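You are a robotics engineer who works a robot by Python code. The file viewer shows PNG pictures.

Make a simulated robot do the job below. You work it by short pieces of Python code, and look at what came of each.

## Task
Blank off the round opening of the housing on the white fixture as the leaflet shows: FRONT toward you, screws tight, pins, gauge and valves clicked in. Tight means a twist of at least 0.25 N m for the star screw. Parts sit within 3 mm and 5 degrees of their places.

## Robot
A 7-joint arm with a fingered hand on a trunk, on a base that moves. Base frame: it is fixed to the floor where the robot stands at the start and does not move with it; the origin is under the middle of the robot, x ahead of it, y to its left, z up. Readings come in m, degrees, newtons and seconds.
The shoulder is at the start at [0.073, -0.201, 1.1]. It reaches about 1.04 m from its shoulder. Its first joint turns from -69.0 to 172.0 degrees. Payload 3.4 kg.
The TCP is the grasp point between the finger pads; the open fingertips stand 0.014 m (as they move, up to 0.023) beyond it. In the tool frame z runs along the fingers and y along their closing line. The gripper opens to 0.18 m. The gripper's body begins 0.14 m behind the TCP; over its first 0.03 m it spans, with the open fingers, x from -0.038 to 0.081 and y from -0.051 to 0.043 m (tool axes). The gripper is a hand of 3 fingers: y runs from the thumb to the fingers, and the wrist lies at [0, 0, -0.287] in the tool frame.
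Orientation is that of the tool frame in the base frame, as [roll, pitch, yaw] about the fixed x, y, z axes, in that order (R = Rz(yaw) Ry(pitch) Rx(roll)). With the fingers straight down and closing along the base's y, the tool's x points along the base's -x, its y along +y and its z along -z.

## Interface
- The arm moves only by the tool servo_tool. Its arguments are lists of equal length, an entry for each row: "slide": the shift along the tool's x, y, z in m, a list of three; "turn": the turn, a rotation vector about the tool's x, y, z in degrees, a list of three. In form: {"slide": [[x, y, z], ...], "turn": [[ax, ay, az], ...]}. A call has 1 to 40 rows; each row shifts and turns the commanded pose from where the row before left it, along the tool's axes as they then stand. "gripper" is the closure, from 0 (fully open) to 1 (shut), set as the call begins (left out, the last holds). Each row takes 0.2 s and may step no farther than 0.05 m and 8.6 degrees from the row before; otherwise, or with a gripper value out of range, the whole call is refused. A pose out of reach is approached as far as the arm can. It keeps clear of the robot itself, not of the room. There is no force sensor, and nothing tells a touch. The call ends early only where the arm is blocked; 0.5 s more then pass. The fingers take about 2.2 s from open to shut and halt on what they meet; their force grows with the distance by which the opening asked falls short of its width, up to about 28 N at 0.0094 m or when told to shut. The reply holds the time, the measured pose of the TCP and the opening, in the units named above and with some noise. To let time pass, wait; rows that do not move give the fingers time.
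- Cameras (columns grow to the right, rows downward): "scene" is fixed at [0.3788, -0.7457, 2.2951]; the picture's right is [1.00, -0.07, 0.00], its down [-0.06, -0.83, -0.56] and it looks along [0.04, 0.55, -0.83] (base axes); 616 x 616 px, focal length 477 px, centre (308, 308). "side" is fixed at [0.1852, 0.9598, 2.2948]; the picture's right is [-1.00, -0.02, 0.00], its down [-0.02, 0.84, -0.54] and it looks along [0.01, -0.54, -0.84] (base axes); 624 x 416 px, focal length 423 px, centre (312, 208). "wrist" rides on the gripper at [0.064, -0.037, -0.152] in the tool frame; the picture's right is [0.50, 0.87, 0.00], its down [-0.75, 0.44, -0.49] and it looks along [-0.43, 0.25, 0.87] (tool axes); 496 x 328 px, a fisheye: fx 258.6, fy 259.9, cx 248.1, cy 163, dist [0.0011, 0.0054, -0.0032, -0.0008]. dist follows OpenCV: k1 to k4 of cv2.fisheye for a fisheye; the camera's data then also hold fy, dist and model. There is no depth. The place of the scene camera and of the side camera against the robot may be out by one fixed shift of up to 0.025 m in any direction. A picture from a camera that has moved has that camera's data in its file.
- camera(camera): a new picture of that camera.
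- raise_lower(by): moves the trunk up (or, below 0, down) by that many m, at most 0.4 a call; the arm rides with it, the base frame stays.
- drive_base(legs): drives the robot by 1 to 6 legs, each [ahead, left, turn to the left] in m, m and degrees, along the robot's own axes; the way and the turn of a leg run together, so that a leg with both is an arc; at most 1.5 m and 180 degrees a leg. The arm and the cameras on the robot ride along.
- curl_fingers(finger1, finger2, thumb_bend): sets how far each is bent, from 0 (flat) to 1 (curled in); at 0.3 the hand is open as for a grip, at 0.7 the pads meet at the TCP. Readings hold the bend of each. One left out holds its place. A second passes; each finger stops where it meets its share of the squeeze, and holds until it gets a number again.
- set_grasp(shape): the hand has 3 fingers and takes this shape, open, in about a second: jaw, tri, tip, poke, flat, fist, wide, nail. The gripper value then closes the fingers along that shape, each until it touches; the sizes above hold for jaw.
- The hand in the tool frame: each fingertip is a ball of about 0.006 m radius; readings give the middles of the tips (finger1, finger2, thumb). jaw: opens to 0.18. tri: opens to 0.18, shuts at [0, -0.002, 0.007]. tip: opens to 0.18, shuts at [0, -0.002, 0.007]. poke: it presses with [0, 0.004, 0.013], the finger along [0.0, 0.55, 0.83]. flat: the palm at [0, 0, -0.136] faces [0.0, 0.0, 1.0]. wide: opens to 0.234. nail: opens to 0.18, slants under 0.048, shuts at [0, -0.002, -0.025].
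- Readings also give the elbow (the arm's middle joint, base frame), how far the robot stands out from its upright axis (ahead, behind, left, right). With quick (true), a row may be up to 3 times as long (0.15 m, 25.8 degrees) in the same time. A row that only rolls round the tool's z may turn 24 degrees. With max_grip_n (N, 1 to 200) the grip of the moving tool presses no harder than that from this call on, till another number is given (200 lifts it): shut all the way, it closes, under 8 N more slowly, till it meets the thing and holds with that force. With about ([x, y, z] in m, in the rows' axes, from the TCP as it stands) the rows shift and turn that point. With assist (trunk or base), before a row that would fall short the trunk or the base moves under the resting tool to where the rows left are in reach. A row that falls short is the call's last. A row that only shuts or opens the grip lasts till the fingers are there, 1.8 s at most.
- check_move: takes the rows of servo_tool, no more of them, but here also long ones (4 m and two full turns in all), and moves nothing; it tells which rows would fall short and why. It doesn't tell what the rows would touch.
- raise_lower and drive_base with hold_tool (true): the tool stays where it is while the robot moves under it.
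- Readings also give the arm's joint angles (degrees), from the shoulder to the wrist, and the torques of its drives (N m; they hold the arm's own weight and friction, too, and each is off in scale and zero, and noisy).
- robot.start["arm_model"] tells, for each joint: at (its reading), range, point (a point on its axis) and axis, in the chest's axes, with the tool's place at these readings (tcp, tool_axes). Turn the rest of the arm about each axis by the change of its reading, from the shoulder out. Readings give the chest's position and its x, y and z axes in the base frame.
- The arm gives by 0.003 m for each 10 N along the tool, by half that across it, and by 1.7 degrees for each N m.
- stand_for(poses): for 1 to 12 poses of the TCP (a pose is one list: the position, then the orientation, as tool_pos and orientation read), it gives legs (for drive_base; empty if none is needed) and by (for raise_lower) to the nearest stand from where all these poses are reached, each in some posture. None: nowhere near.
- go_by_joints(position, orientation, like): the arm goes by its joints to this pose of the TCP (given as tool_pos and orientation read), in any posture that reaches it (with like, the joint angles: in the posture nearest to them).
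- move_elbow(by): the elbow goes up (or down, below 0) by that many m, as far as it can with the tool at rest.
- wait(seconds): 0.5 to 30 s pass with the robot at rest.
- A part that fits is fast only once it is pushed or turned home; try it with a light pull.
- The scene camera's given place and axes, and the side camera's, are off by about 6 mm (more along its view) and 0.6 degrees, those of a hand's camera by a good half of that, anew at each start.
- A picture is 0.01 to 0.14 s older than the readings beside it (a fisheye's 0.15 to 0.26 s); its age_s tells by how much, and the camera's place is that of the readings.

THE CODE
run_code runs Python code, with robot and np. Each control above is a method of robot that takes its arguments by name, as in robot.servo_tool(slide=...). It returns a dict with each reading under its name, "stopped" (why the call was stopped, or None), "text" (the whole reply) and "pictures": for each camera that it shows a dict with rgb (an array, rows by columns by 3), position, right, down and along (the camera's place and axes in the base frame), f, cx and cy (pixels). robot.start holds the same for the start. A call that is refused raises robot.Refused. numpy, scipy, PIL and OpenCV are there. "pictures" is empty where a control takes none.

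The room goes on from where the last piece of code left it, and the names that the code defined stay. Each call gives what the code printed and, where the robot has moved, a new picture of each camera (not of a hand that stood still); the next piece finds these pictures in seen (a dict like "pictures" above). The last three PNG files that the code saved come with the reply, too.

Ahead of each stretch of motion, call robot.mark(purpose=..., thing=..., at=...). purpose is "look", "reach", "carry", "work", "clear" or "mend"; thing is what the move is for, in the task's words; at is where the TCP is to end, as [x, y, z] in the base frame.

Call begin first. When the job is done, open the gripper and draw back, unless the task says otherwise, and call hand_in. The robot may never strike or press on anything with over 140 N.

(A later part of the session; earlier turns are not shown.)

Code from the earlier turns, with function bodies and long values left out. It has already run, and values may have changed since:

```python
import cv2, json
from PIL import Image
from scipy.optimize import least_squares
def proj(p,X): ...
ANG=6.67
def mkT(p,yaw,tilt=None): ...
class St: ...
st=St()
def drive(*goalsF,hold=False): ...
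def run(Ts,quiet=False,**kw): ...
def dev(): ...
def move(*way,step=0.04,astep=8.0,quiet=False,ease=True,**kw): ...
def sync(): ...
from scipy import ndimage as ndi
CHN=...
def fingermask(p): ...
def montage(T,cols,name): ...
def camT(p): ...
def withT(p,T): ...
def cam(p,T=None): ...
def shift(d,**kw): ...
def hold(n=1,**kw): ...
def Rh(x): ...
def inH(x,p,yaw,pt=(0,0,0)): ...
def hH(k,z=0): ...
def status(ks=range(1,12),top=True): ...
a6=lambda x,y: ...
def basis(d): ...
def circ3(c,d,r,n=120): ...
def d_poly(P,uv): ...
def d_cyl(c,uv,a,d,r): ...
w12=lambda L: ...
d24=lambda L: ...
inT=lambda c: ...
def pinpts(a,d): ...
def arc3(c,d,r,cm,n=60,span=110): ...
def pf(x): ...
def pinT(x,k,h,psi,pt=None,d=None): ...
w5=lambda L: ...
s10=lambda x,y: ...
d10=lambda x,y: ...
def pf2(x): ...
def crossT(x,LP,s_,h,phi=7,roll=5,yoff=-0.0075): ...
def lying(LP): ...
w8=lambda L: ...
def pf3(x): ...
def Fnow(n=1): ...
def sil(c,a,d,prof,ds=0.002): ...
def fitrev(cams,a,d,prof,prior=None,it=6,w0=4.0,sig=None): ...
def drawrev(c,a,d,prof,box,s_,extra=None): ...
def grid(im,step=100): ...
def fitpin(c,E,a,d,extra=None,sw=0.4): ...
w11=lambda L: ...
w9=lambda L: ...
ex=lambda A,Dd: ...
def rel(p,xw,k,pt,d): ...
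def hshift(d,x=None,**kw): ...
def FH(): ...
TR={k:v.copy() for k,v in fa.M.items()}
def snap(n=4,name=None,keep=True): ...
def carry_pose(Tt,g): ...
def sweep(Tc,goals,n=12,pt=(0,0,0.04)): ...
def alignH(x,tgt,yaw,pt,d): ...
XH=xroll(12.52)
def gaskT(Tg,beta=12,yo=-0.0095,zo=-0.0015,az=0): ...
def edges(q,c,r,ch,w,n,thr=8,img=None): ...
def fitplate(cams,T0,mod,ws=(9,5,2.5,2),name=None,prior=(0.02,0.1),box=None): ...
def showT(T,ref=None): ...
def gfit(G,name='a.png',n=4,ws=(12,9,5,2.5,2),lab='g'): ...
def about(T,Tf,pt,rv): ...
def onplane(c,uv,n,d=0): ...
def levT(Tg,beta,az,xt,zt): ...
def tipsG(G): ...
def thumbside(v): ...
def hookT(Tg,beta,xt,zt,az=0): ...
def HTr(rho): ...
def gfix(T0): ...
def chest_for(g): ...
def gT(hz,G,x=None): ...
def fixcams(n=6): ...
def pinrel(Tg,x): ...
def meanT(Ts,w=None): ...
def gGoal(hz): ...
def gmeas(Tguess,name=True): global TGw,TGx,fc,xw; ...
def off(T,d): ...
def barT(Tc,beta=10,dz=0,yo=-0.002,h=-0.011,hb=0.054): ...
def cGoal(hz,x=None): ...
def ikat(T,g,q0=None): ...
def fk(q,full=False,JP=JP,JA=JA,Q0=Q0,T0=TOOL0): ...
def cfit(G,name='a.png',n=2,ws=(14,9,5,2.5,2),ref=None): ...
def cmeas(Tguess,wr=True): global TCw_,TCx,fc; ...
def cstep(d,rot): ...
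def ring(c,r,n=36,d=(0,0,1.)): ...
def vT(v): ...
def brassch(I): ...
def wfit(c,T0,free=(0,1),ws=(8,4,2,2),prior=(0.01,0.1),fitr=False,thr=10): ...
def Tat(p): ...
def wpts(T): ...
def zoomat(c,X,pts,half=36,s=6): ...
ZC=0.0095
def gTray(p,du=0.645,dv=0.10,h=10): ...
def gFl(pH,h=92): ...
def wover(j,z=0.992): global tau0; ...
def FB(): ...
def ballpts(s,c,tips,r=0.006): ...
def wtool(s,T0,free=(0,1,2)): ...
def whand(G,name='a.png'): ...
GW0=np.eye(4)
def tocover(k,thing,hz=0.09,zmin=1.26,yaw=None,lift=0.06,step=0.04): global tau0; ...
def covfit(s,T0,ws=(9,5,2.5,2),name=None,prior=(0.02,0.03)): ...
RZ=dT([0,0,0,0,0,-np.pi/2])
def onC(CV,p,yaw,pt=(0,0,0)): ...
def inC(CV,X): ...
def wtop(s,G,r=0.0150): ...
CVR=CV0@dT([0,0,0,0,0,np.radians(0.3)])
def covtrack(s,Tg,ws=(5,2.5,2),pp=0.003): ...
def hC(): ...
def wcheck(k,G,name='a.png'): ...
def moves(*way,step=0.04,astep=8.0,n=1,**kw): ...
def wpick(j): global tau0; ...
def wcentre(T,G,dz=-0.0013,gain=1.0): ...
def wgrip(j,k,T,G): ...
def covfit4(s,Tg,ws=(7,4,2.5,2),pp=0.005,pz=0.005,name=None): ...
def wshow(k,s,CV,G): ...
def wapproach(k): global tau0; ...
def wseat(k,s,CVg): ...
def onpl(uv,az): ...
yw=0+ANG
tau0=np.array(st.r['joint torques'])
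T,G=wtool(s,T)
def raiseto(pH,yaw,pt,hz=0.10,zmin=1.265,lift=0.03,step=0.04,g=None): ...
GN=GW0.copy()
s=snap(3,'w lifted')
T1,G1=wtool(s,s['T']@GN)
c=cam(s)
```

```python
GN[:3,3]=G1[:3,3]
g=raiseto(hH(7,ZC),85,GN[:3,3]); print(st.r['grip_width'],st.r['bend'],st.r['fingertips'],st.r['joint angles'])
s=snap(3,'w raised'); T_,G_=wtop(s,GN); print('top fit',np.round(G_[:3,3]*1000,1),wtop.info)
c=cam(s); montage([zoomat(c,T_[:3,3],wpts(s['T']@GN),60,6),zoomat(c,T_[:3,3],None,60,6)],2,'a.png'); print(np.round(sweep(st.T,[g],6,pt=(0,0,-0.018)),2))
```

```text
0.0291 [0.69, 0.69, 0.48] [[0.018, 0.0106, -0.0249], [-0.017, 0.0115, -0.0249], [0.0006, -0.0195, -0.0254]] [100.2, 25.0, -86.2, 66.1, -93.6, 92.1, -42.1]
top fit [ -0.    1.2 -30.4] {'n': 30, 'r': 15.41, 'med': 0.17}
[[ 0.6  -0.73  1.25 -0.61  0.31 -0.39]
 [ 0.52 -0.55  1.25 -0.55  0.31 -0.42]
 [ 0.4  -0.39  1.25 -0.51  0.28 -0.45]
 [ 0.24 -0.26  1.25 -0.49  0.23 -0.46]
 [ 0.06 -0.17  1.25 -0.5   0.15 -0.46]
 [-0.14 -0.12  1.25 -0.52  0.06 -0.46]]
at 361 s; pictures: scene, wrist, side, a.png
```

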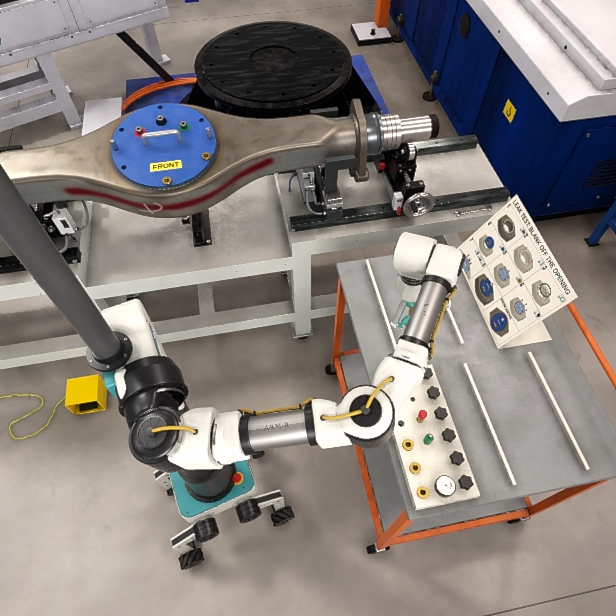

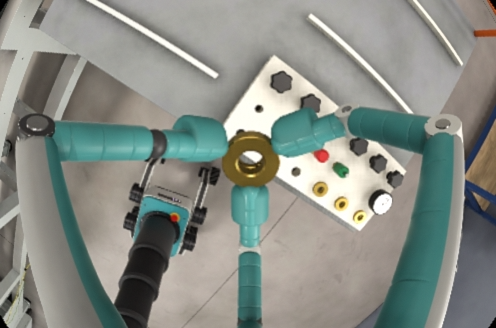

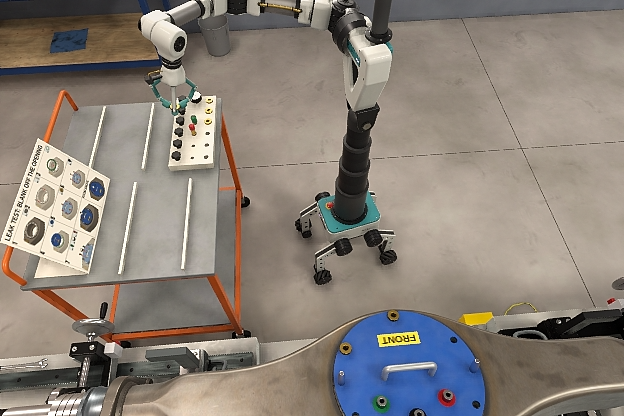

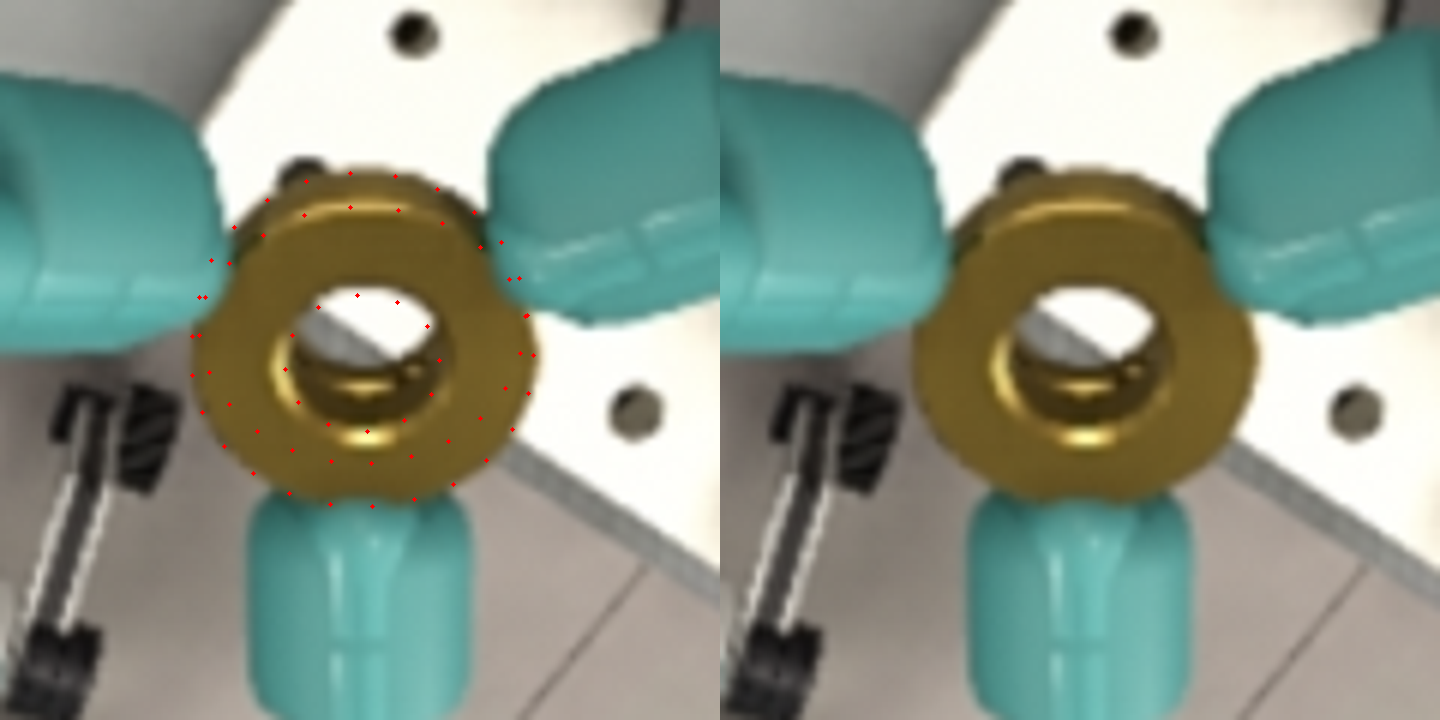

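```python
def holefit(s,CV,p,r=0.009,ch='blue',sg=-1,mask=None,ws=(5,2.5,2)):
    "one circle on the cover (flange-like axes), seen in the wrist picture"
    c=cam(s); im=CHN[ch](c['rgb'].astype(np.float32)).copy()*sg; im[fingermask(c)]=np.nan
    if mask is not None: im[mask]=np.nan
    q=withT(c,np.linalg.inv(CV@RZ)@camT(c)); p=np.array(p,float)
    for w in ws:
        P,E,N=edges(q,p,r,None,w,48,img=im)
        if len(P)<10: return None
        s_=least_squares(lambda x:np.r_[((proj(q,p+(P-p)*(1+x[2])+[x[0],x[1],0])-E)*N).sum(1)/0.25,x[2]/0.04],np.zeros(3),loss='cauchy',x_scale=[1e-3,1e-3,.05]); p=p+[s_.x[0],s_.x[1],0]
    holefit.info=dict(n=len(P),r=round(r*(1+s_.x[2])*1000,2),med=round(float(np.median(np.abs(s_.fun)))*.25,2)); return p
def wmask(s,G):
    c=cam(s); m=np.zeros(s['rgb'].shape[:2],np.uint8); cv2.fillConvexPoly(m,cv2.convexHull(np.round(proj(c,wpts(s['T']@G))).astype(np.int32)),1); return ndi.binary_dilation(m>0,iterations=2)
def wapproach(k,g,yaw,G):
    global tau0
    drive(g); sync()
    moves(onC(CVR,hH(k,0.075),yaw,G[:3,3]),step=0.02)
    s=snap(3,'w high'); CV1=covfit4(s,CVR); T_,G_=wtop(s,G); print('top fit',np.round(G_[:3,3]*1000,1),wtop.info,st.r['grip_width'],st.r['fingertips'])
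    ph=holefit(s,CV1,hH(k),mask=wmask(s,G_)); dh=np.zeros(3) if ph is None else ph-hH(k); print('hole vs model',np.round(dh*1000,1),holefit.info); im1=wshow(k,s,CV1,G_)
    if wtop.info['med']>0.35 or np.linalg.norm(G_[:2,3]-G[:2,3])>0.0025 or np.linalg.norm(dh)>0.003: Image.fromarray(im1).save('a.png'); print('look'); return None
    CVm=CV1.copy(); CVm[:3,3]=0.6*CV1[:3,3]+0.4*CVR[:3,3]; tau0=np.array(st.r['joint torques'])
    moves(onC(CVm,hH(k,0.032)+dh,yaw,G_[:3,3]),onC(CVm,hH(k,0.0175)+dh,yaw,G_[:3,3]),step=0.018); print('F',FH().round(1),st.r['grip_width'])
    s=snap(3,'w low'); CV2=covfit4(s,CV1,pp=0.002,pz=0.001); T_,G_=wtop(s,G_); e=inC(CV2,T_[:3,3])-hH(k)-dh; print('washer - hole',np.round(e*1000,1),np.round(G_[:3,3]*1000,1),wtop.info)
    montage([im1,wshow(k,s,CV2,G_)],2,'a.png'); return CV2,G_,e,dh
covfit4.skip=[0,6,11,9]
o=wapproach(7,g,85,GN)
```

```text
base F [-0.2011 -0.808 ] 94.23 None
  cover [ 0.2 -0.1 -0.5] turn -0.04 n [76, 0, 0, 40, 0] med 0.21
top fit [  1.4   0.9 -30.4] {'n': 32, 'r': 16.39, 'med': 0.3} 0.028 [[0.0174, 0.0112, -0.0247], [-0.0183, 0.0104, -0.0252], [0.0006, -0.0195, -0.0254]]
hole vs model [0.4 0.1 0. ] {'n': 42, 'r': np.float64(9.02), 'med': 0.15}
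F [ 0.1  0.  -0.6] 0.028
  cover [-1.8 -0.7  1.9] turn -0.72 n [56, 0, 0, 13, 0] med 0.15
washer - hole [ 0.5 -0.  15.3] [  1.2   0.9 -30.4] {'n': 31, 'r': 16.48, 'med': 0.15}
at 368 s; pictures: scene, wrist, side, a.png
```

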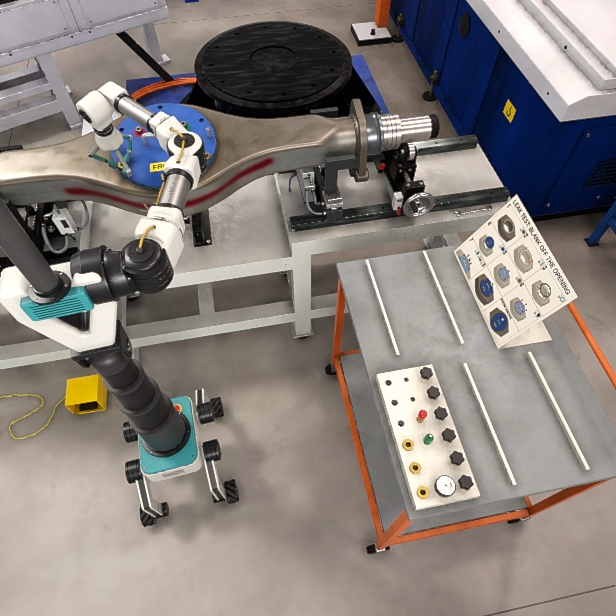

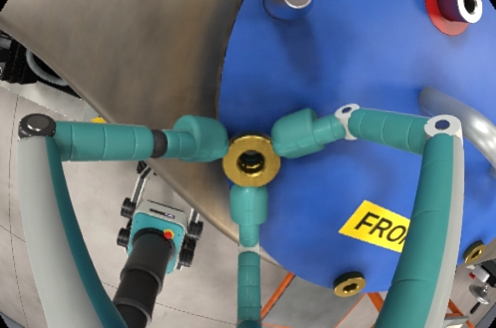

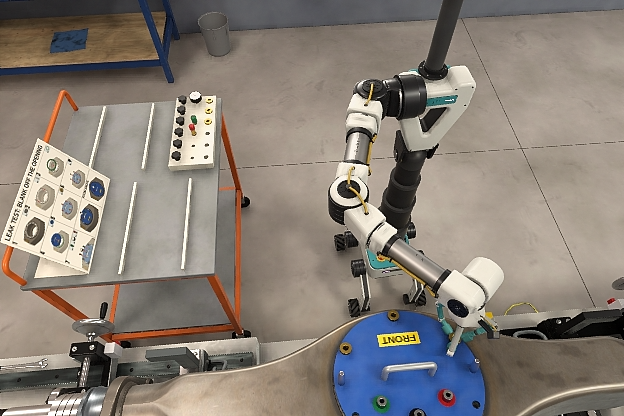

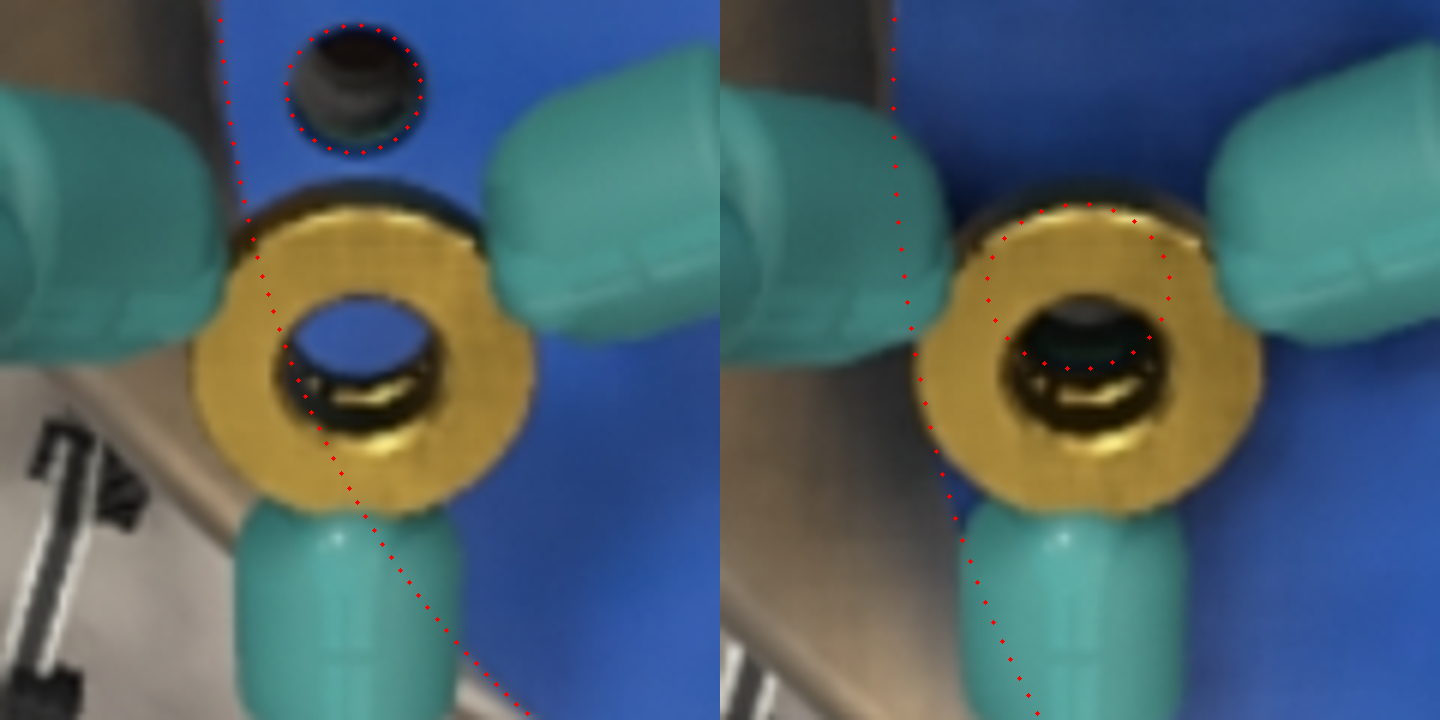

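```python
covfit4.skip=[0,6,11,9]; CV1=covfit4(st.views[-2],CVR); covfit4.skip=[0,6,11,9,7]
CV2=covfit4(st.views[-1],CV1,pp=0.002,pz=0.001); G_=o[1]; dh=o[3]; e=inC(CV2,(st.views[-1]['T']@G_)[:3,3])-hH(7)-dh; print(np.round(e*1000,1))
def wdown(k,CV2,G_,e,dh,gain=0.8):
    R_=Rh(XH); T0=st.T.copy(); d=-gain*np.r_[e[:2],0]; drop=e[2]-0.0085
    run([off(T0,R_@(d+[0,0,-0.25*drop])),off(T0,R_@(d+[0,0,-0.6*drop])),off(T0,R_@(d+[0,0,-drop])),off(T0,R_@(d+[0,0,-drop]))],quiet=True)
    s=snap(3,'w down'); CV3=covfit4(s,CV2,pp=0.002,pz=0.001); T_,G3=wtop(s,G_); e=inC(CV3,T_[:3,3])-hH(k)-dh
    print('washer - hole',np.round(e*1000,1),np.round(G3[:3,3]*1000,1),wtop.info,'F',FH().round(1),st.r['grip_width'],st.r['fingertips'],dev()[:3])
    Image.fromarray(zoomat(cam(s),T_[:3,3],wpts(CV3@RZ@Tat(hH(k,0.008)+dh)),60,6)).save('a.png'); return CV3,G3,e,dh
if np.linalg.norm(e[:2])<0.003: o=wdown(7,CV2,G_,e,dh)
```

```text
cover [ 0.2 -0.1 -0.5] turn -0.04 n [76, 0, 0, 40, 0] med 0.21
  cover [-1.8 -0.7  1.8] turn -0.04 n [56, 0, 0, 0] med 0.1
[-0.5  1.7 15.4]
  cover [-1.6  1.2 -4.2] turn -0.04 n [57, 0, 0, 0] med 0.06
washer - hole [-1.   1.9 14.5] [  2.8  -2.1 -30.4] {'n': 27, 'r': 15.02, 'med': 0.11} F [ 1.7 -0.   8.6] 0.0276 [[0.0167, 0.0097, -0.0267], [-0.0158, 0.0096, -0.0262], [0.0008, -0.0178, -0.0262]] [-0.99 -0.68  5.08]
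at 370 s; pictures: scene, wrist, side, a.png
```

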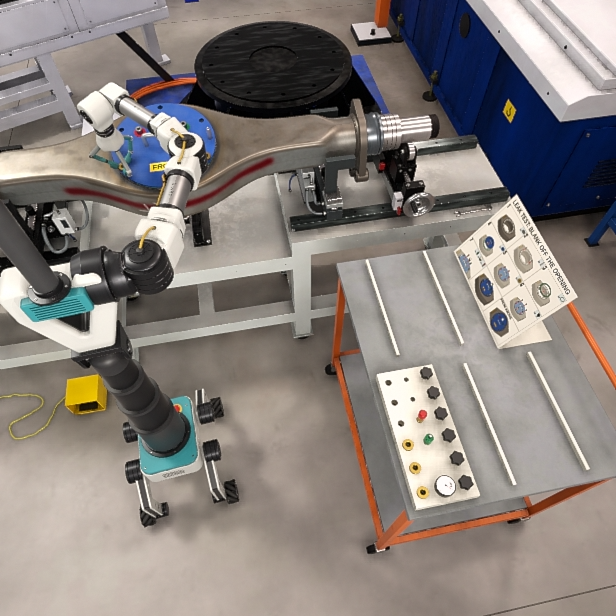

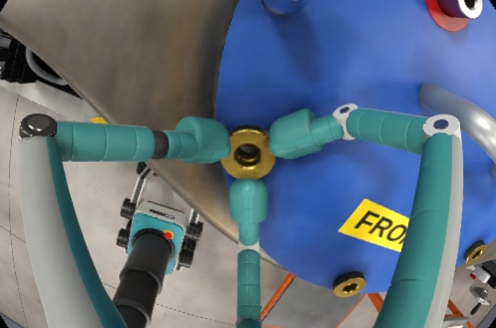

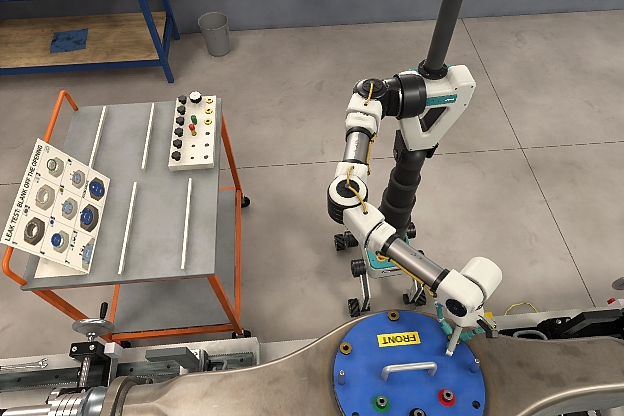

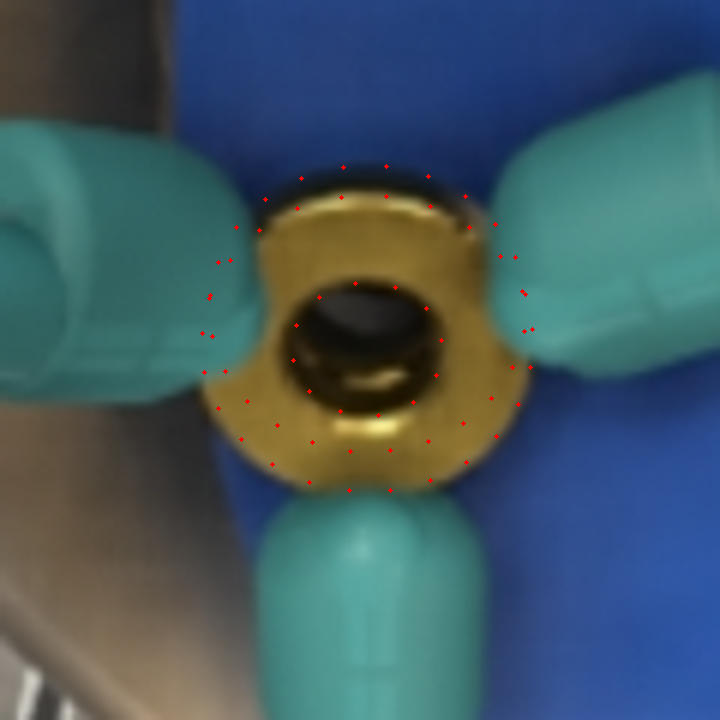

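```python
def wrelease(k,j,CV,dh,up=0.11):
    robot.mark(purpose='clear',thing='washer %d'%j,at=(st.T[:3,3]+Rh(XH)[:,2]*up).round(3).tolist())
    n_=Rh(XH)[:,2]; T0=st.T.copy(); z0=max(FH()[2],0)*0.0006
    run([off(T0,n_*z0*0.7),off(T0,n_*z0),off(T0,n_*z0)],gripper=0.765,quiet=True)
    s=snap(3,'w released'); CV=covfit4(s,CV,pp=0.003,pz=0.001); c=cam(s); Tg=CV@RZ@Tat(hH(k,0.008)+dh); T_,G_=wtop(s,np.linalg.inv(s['T'])@Tg)
    e=inC(CV,T_[:3,3])-hH(k,0.008)-dh; print('washer vs seat',np.round(e*1000,1),wtop.info,'top in tool',np.round(G_[:3,3]*1000,1),FH().round(1))
    montage([zoomat(c,T_[:3,3],wpts(Tg),50,7),zoomat(c,T_[:3,3],None,50,7)],2,'b.png')
    ok=np.linalg.norm(e[:2])<0.002 and wtop.info['r']<16.9
    if ok: hshift([0,0,up],step=0.035,quiet=True)
    return ok
print(wrelease(7,3,o[0],o[3]))
```

```text
cover [-1.8  0.4  1.7] turn -0.04 n [57, 0, 0, 0] med 0.07
washer vs seat [-0.2  0.2  0. ] {'n': 56, 'r': 16.66, 'med': 0.29} top in tool [  0.9  -0.3 -24.6] [-0.7  0.8 -2. ]
True
at 373 s; pictures: scene, wrist, side, b.png
```

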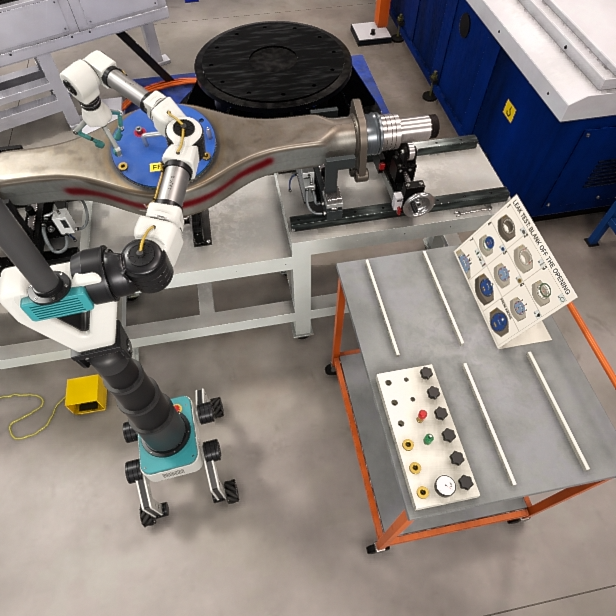

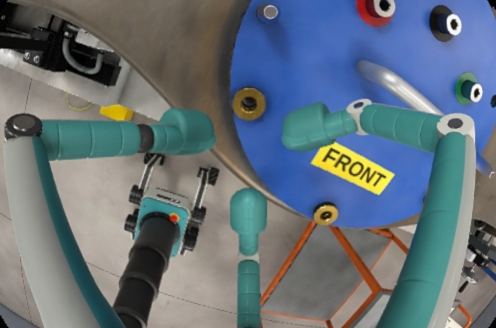

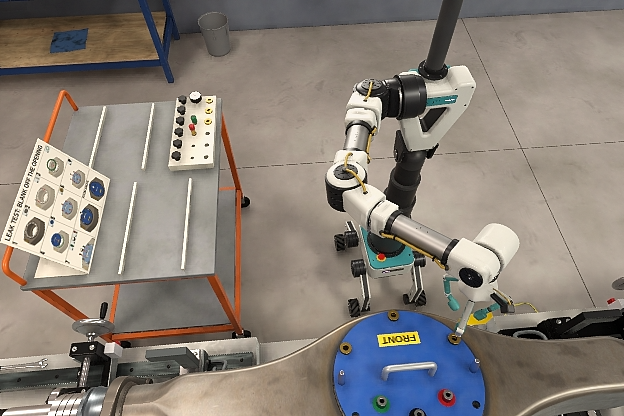

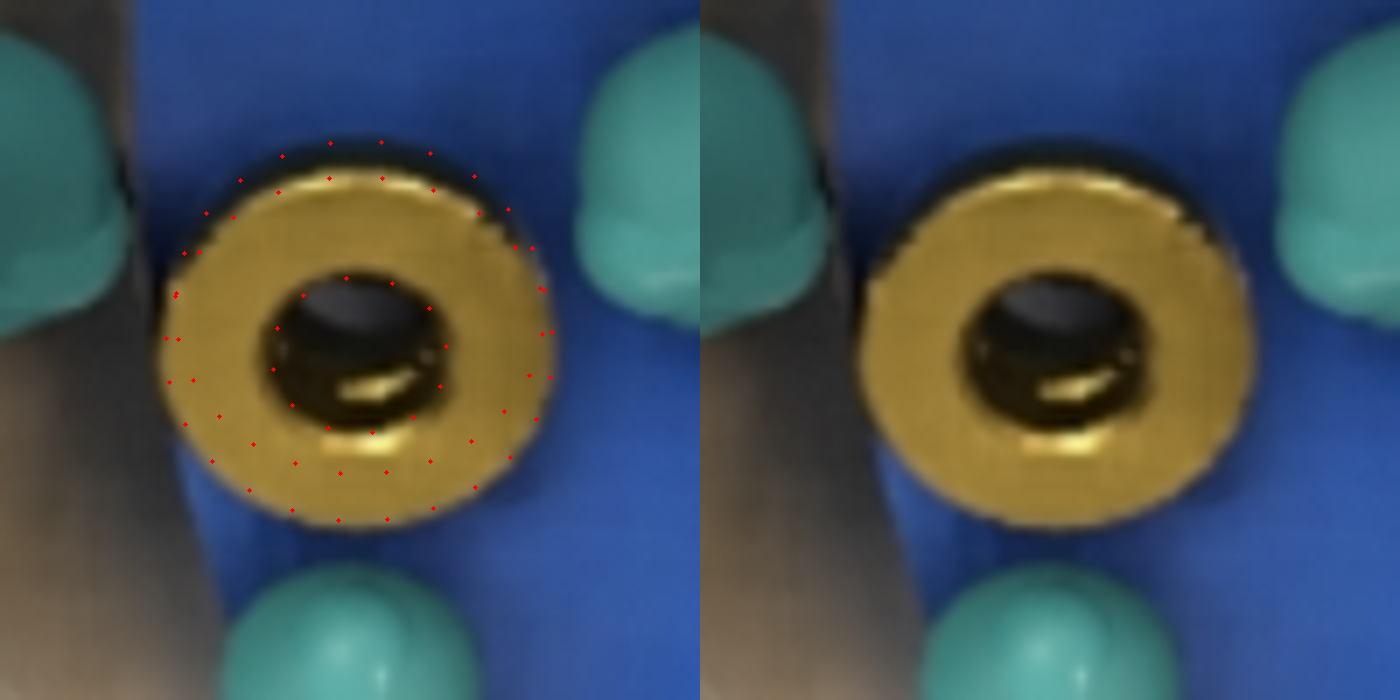

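```python
def npick(j,yawF):
    global tau0
    p=TR['w%d'%j]; yw=yawF+ANG; robot.mark(purpose='reach',thing='washer %d'%j,at=[round(p[0],3),round(p[1],3),0.911])
    drive(gTray(p)); sync(); x,y=p[0]+0.0008,p[1]-0.0002
    moves(mkT([x,y,1.0],yw),mkT([x,y,0.926],yw),gripper=0.77,step=0.04); tau0=np.array(st.r['joint torques'])
    s=snap(3,'over w%d'%j); T,G=wtool(s,Tat(np.r_[p[:2],0.943])); print('washer vs map',np.round((T[:3,3]-p)*1000,1),'in tool',np.round(G[:3,3]*1000,1),wfit.info)
    im1=zoomat(cam(s),T[:3,3],wpts(T),60,6)
    if wfit.info['med']>0.25 or np.abs(T[:3,3]-p).max()>0.006:
        Image.fromarray(im1).save('a.png'); return None
    x,y=np.array([x,y])+0.6*(T[:2,3]-[x,y]); z=0.9095+0.5*(T[2,3]-0.9414)
    run([mkT([x,y,z+dz],yw) for dz in (0.011,0.005,0.002,0)],quiet=True)
    s=snap(3,'at w%d'%j); T,G=wtool(s,T); print('z',z,'in tool',np.round(G[:3,3]*1000,1),wfit.info,'F',FB().round(1),st.r['fingertips'])
    montage([im1,zoomat(cam(s),T[:3,3],wpts(T),60,6)],2,'a.png'); return T,G
def ngrip(j,k,yaw,T,G):
    hold(2,gripper=1.0,max_grip_n=5,quiet=True); print('shut',st.r['grip_width'],st.r['fingertips'],FB().round(1))
    s=snap(2,'grip w'); im1=zoomat(cam(s),T[:3,3],None,60,6); tp=np.array(st.r['fingertips']); rho=np.hypot(tp[:,0],tp[:,1])
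    if rho.max()>0.0235 or rho.min()<0.017: Image.fromarray(im1).save('b.png'); print('uneven'); return None
    robot.mark(purpose='carry',thing='washer %d'%j,at=inH(XH,hH(k,ZC+0.008),yaw,GN[:3,3])[:3,3].round(3).tolist())
    run([off(st.T,[0,0,z]) for z in (0.006,0.014,0.022,0.030,0.042,0.058,0.07)],quiet=True); print('lifted',st.r['grip_width'],st.r['fingertips'])
    s=snap(3,'w lifted'); T1,G1=wtool(s,s['T']@GN); print('in hand',np.round(G1[:3,3]*1000,1),wfit.info)
    montage([im1,zoomat(cam(s),T1[:3,3],wpts(T1),60,6)],2,'b.png'); G=GN.copy(); G[:3,3]=G1[:3,3]; return G
o=npick(4,0); Gh=None
if o is not None and np.linalg.norm(o[1][:2,3])<0.0013 and 5<FB()[2]<12: Gh=ngrip(4,5,85,*o)
```

```text
base F [-0.0332 -1.0779] 11.93 None
washer vs map [ 2.5 -1.3  1.3] in tool [  1.6   1.3 -17.1] {'n': 60, 'med': 0.1, 'r': 15.5, 'h': 7.5}
z 0.9103281865510784 in tool [ -0.6   0.9 -29.2] {'n': 60, 'med': 0.11, 'r': 15.5, 'h': 7.5} F [-0.1  0.7  3.4] [[0.0239, 0.0136, -0.0253], [-0.0233, 0.0137, -0.0246], [-0.0001, -0.0269, -0.0248]]
at 381 s; pictures: scene, wrist, side, a.png
```

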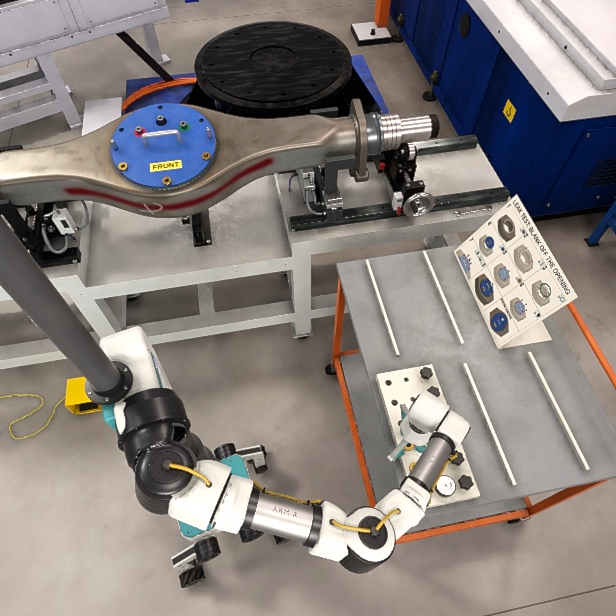

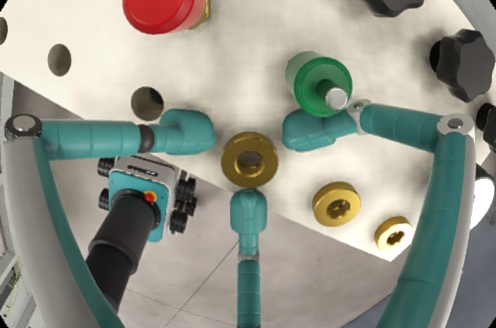

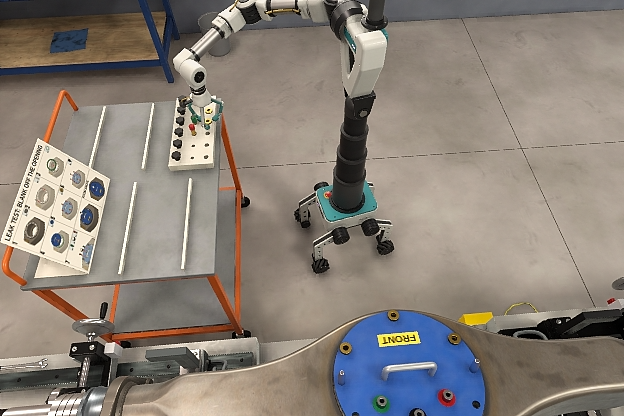

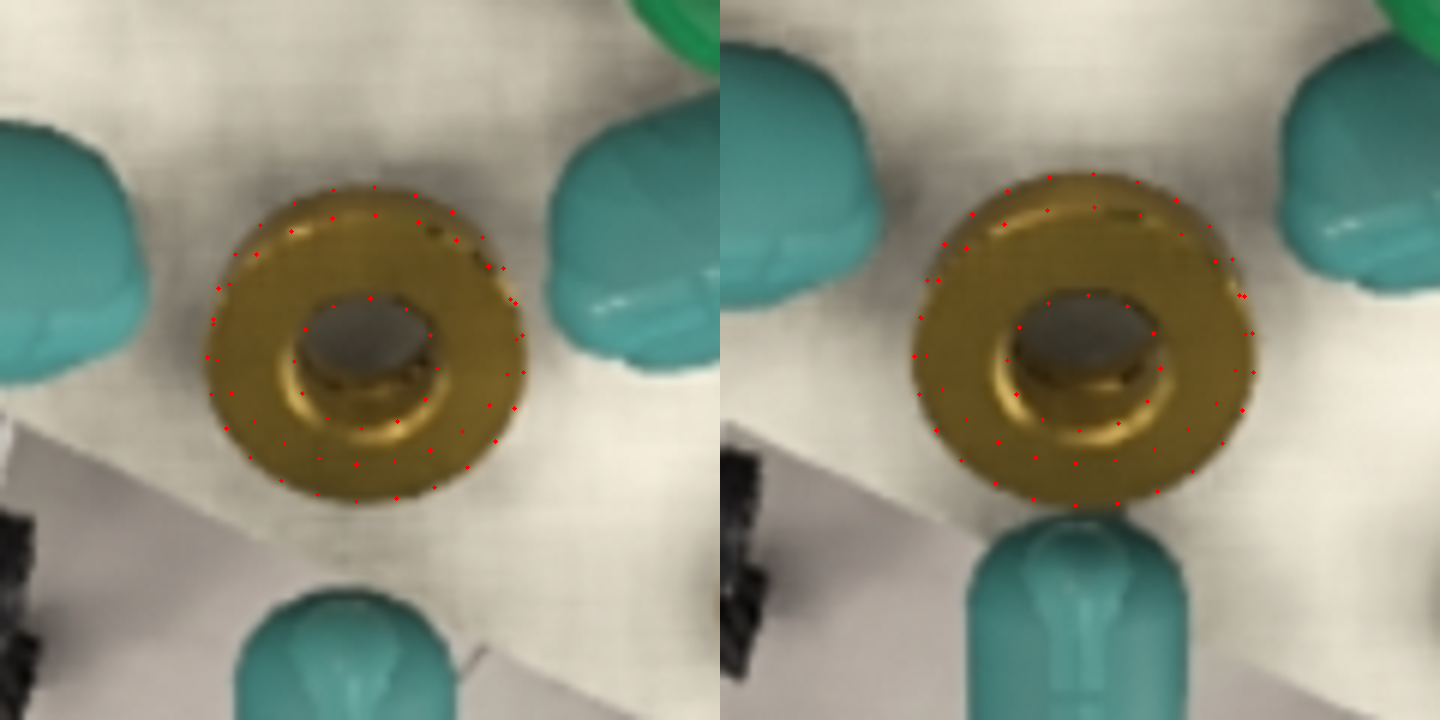

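```python
def npress(G,target=7.5):
    F=FB()[2]; d=st.T[:3,:3]@np.r_[G[:2,3]-[0.0001,0.0006],0]*0.7; d[2]=-max(target-F,0)*0.00058
    if -d[2]>0.0006 or np.linalg.norm(d[:2])>0.0008: shift(d,quiet=True)
    print('press',FB().round(1))
npress(o[1]); Gh=ngrip(4,5,85,*o)
```

```text
press [-0.6  0.5  8.4]
shut 0.031 [[0.0179, 0.0101, -0.0259], [-0.0177, 0.0102, -0.0266], [-0.0002, -0.0205, -0.0268]] [0.3 1.5 7.5]
lifted 0.0295 [[0.018, 0.0099, -0.0256], [-0.0179, 0.0097, -0.0248], [-0.0001, -0.0202, -0.0268]]
in hand [ -0.4   0.7 -30.4] {'n': 37, 'med': 0.08, 'r': 15.5, 'h': 7.5}
at 385 s; pictures: scene, wrist, side, b.png
```

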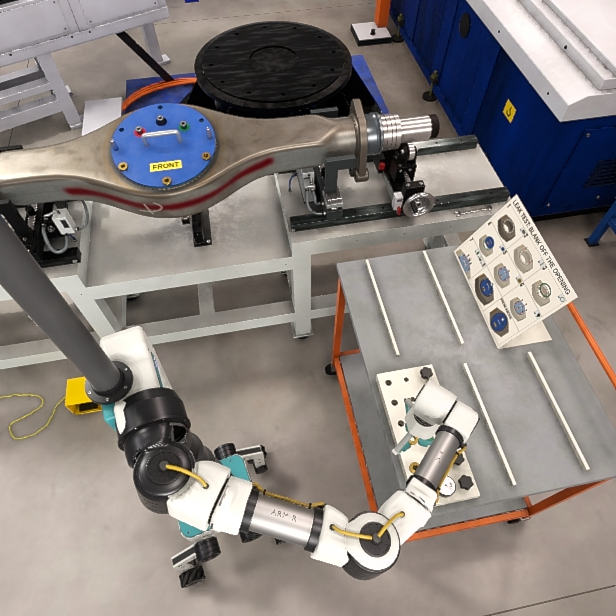

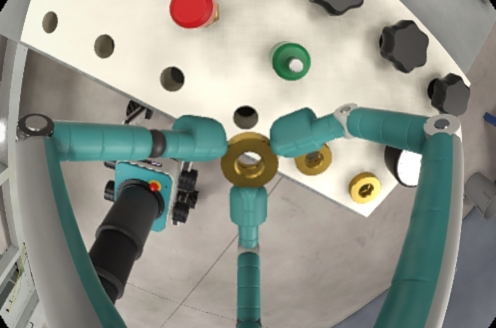

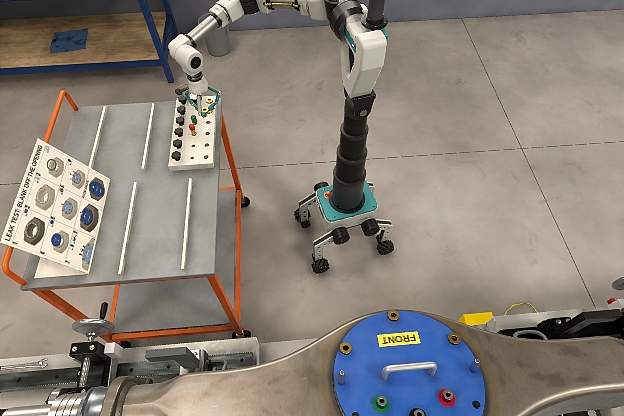

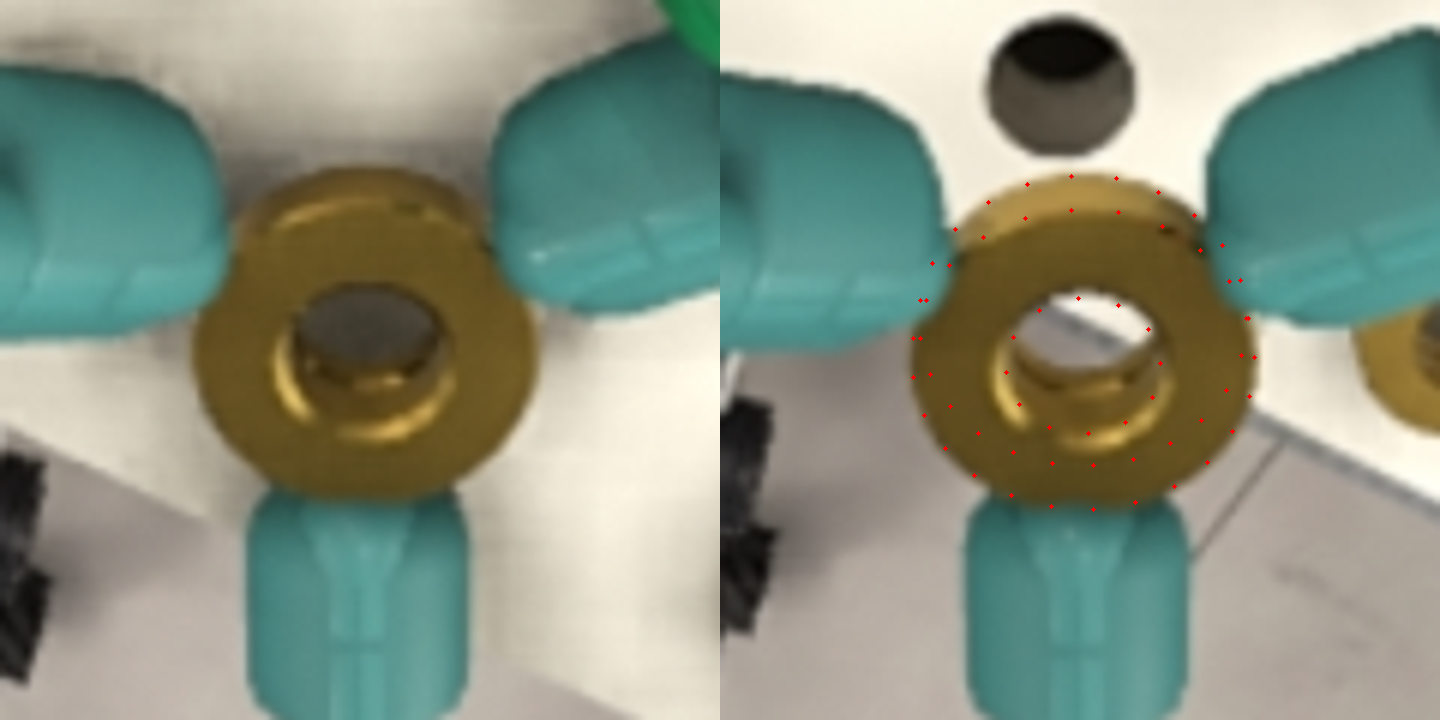

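```python
DONE=[0,6,11,9,7]
def wapproach(k,g,yaw,G):
    global tau0
    drive(g); sync()
    moves(onC(CVR,hH(k,0.075),yaw,G[:3,3]),step=0.02); covfit4.skip=DONE
    s=snap(3,'w high'); CV1=covfit4(s,CVR); T_,G_=wtop(s,G); print('top fit',np.round(G_[:3,3]*1000,1),wtop.info,st.r['grip_width'],st.r['fingertips'])
    ph=holefit(s,CV1,hH(k),mask=wmask(s,G_)); dh=np.zeros(3) if ph is None else ph-hH(k); print('hole vs model',np.round(dh*1000,1),holefit.info); im1=wshow(k,s,CV1,G_)
    if wtop.info['med']>0.4 or np.linalg.norm(G_[:2,3]-G[:2,3])>0.003 or np.linalg.norm(dh)>0.003: Image.fromarray(im1).save('a.png'); print('look'); return None
    CVm=CV1.copy(); CVm[:3,3]=0.6*CV1[:3,3]+0.4*CVR[:3,3]; tau0=np.array(st.r['joint torques'])
    moves(onC(CVm,hH(k,0.032)+dh,yaw,G_[:3,3]),onC(CVm,hH(k,0.0185)+dh,yaw,G_[:3,3]),step=0.018); print('F',FH().round(1),st.r['grip_width'],st.r['fingertips']); covfit4.skip=DONE+[k]
    s=snap(3,'w low'); CV2=covfit4(s,CV1,pp=0.002,pz=0.001); T_,G_=wtop(s,G_); e=inC(CV2,T_[:3,3])-hH(k)-dh; print('washer - hole',np.round(e*1000,1),np.round(G_[:3,3]*1000,1),wtop.info)
    montage([im1,wshow(k,s,CV2,G_)],2,'a.png'); return CV2,G_,e,dh
g=raiseto(hH(5,ZC),85,Gh[:3,3]); print(st.r['grip_width'],st.r['fingertips']); sw=sweep(st.T,[g],8,pt=(0,0,-0.018)); print(np.round(sw[-4:],2))
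o=None
if st.r['grip_width']>0.0282 and sw[:,3].max()<-0.28: o=wapproach(5,g,85,Gh)
```

```text
0.0295 [[0.018, 0.0099, -0.0256], [-0.0179, 0.0097, -0.0248], [-0.0001, -0.0202, -0.0268]]
[[ 0.33 -0.21  1.28 -0.41  0.29 -0.42]
 [ 0.19 -0.09  1.28 -0.38  0.22 -0.43]
 [ 0.03 -0.01  1.28 -0.37  0.14 -0.44]
 [-0.14  0.05  1.28 -0.36  0.06 -0.46]]
base F [-0.1932 -0.6414] 92.73 None
  cover [-0.6  1.8  0.5] turn -0.03 n [160, 25, 40, 0] med 0.22
top fit [ -0.4   1.1 -30.4] {'n': 25, 'r': 15.75, 'med': 0.13} 0.0286 [[0.018, 0.0099, -0.0256], [-0.0179, 0.0097, -0.0248], [-0.0008, -0.0199, -0.025]]
hole vs model [ 0.5 -0.3  0. ] {'n': 45, 'r': np.float64(9.12), 'med': 0.08}
F [-0.2  0.2 -0.8] 0.0291 [[0.0186, 0.0092, -0.0248], [-0.0179, 0.0097, -0.0248], [-0.0001, -0.0194, -0.0253]]
  cover [ 0.5  1.9 -1.5] turn -0.51 n [119, 27, 40] med 0.3
washer - hole [-0.2 -0.8 20.3] [  0.7   0.4 -30.4] {'n': 31, 'r': 16.55, 'med': 0.22}
at 394 s; pictures: scene, wrist, side, a.png
```

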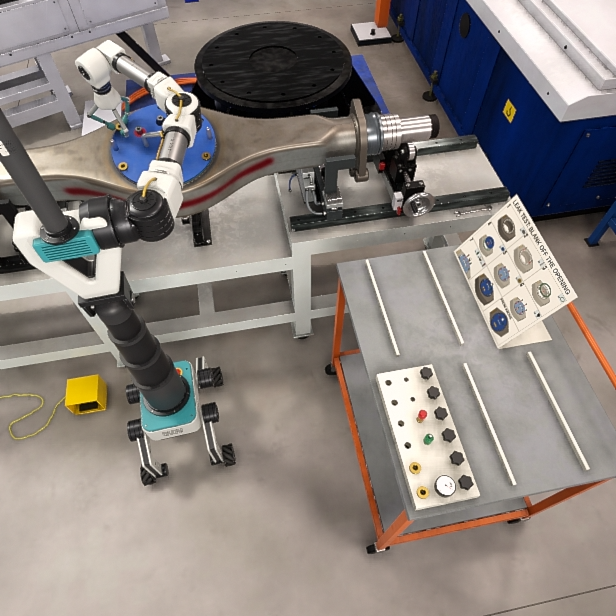

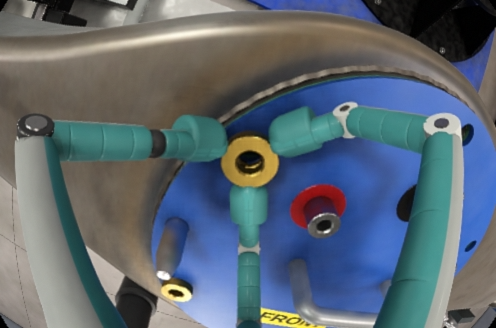

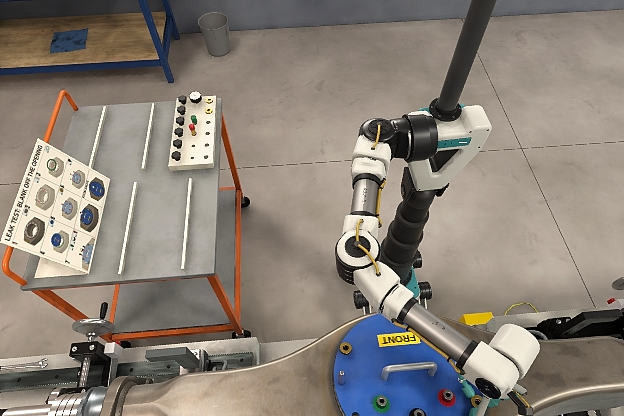

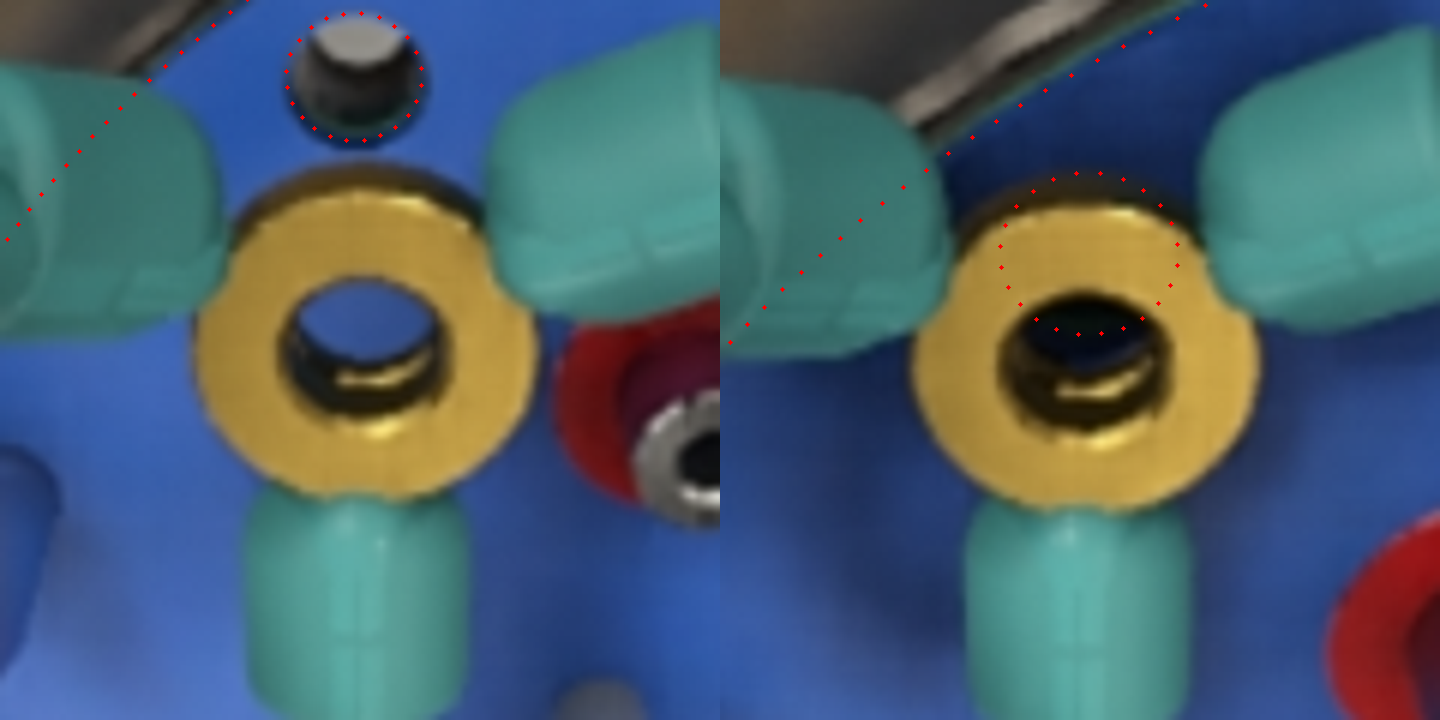

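```python
def wdown(k,CV2,G_,e,dh,gain=0.8,zend=0.0115):
    R_=Rh(XH); T0=st.T.copy(); d=-gain*np.r_[e[:2],0]; drop=e[2]-zend
    run([off(T0,R_@(d+[0,0,-0.25*drop])),off(T0,R_@(d+[0,0,-0.6*drop])),off(T0,R_@(d+[0,0,-drop])),off(T0,R_@(d+[0,0,-drop]))],quiet=True)
    s=snap(3,'w down'); CV3=covfit4(s,CV2,pp=0.002,pz=0.001); Tg=CV3@RZ@Tat(hH(k,0.008)+dh); T_,G3=wtop(s,np.linalg.inv(s['T'])@Tg); e=inC(CV3,T_[:3,3])-hH(k,0.008)-dh
    print('washer vs seat',np.round(e*1000,1),'seat in tool',np.round(G3[:3,3]*1000,1),wtop.info,'F',FH().round(1),st.r['grip_width'],st.r['fingertips'],dev()[:3])
    Image.fromarray(zoomat(cam(s),T_[:3,3],wpts(Tg),60,6)).save('a.png'); return CV3,G3,e,dh
o=wdown(5,o[0],o[1],np.r_[0.0002,-0.0002,0.0195],o[3])
```

```text
cover [-0.4  2.8 -3.3] turn -0.24 n [106, 29, 40] med 0.3
washer vs seat [-0.2 -0.4  0. ] seat in tool [ -0.7  -0.6 -24.2] {'n': 24, 'r': 16.67, 'med': 0.16} F [1.6 0.7 8.1] 0.0283 [[0.0162, 0.009, -0.0277], [-0.0173, 0.0098, -0.0259], [-0.0001, -0.0168, -0.0271]] [ 1.04 -1.08  3.5 ]
at 396 s; pictures: scene, wrist, side, a.png
```

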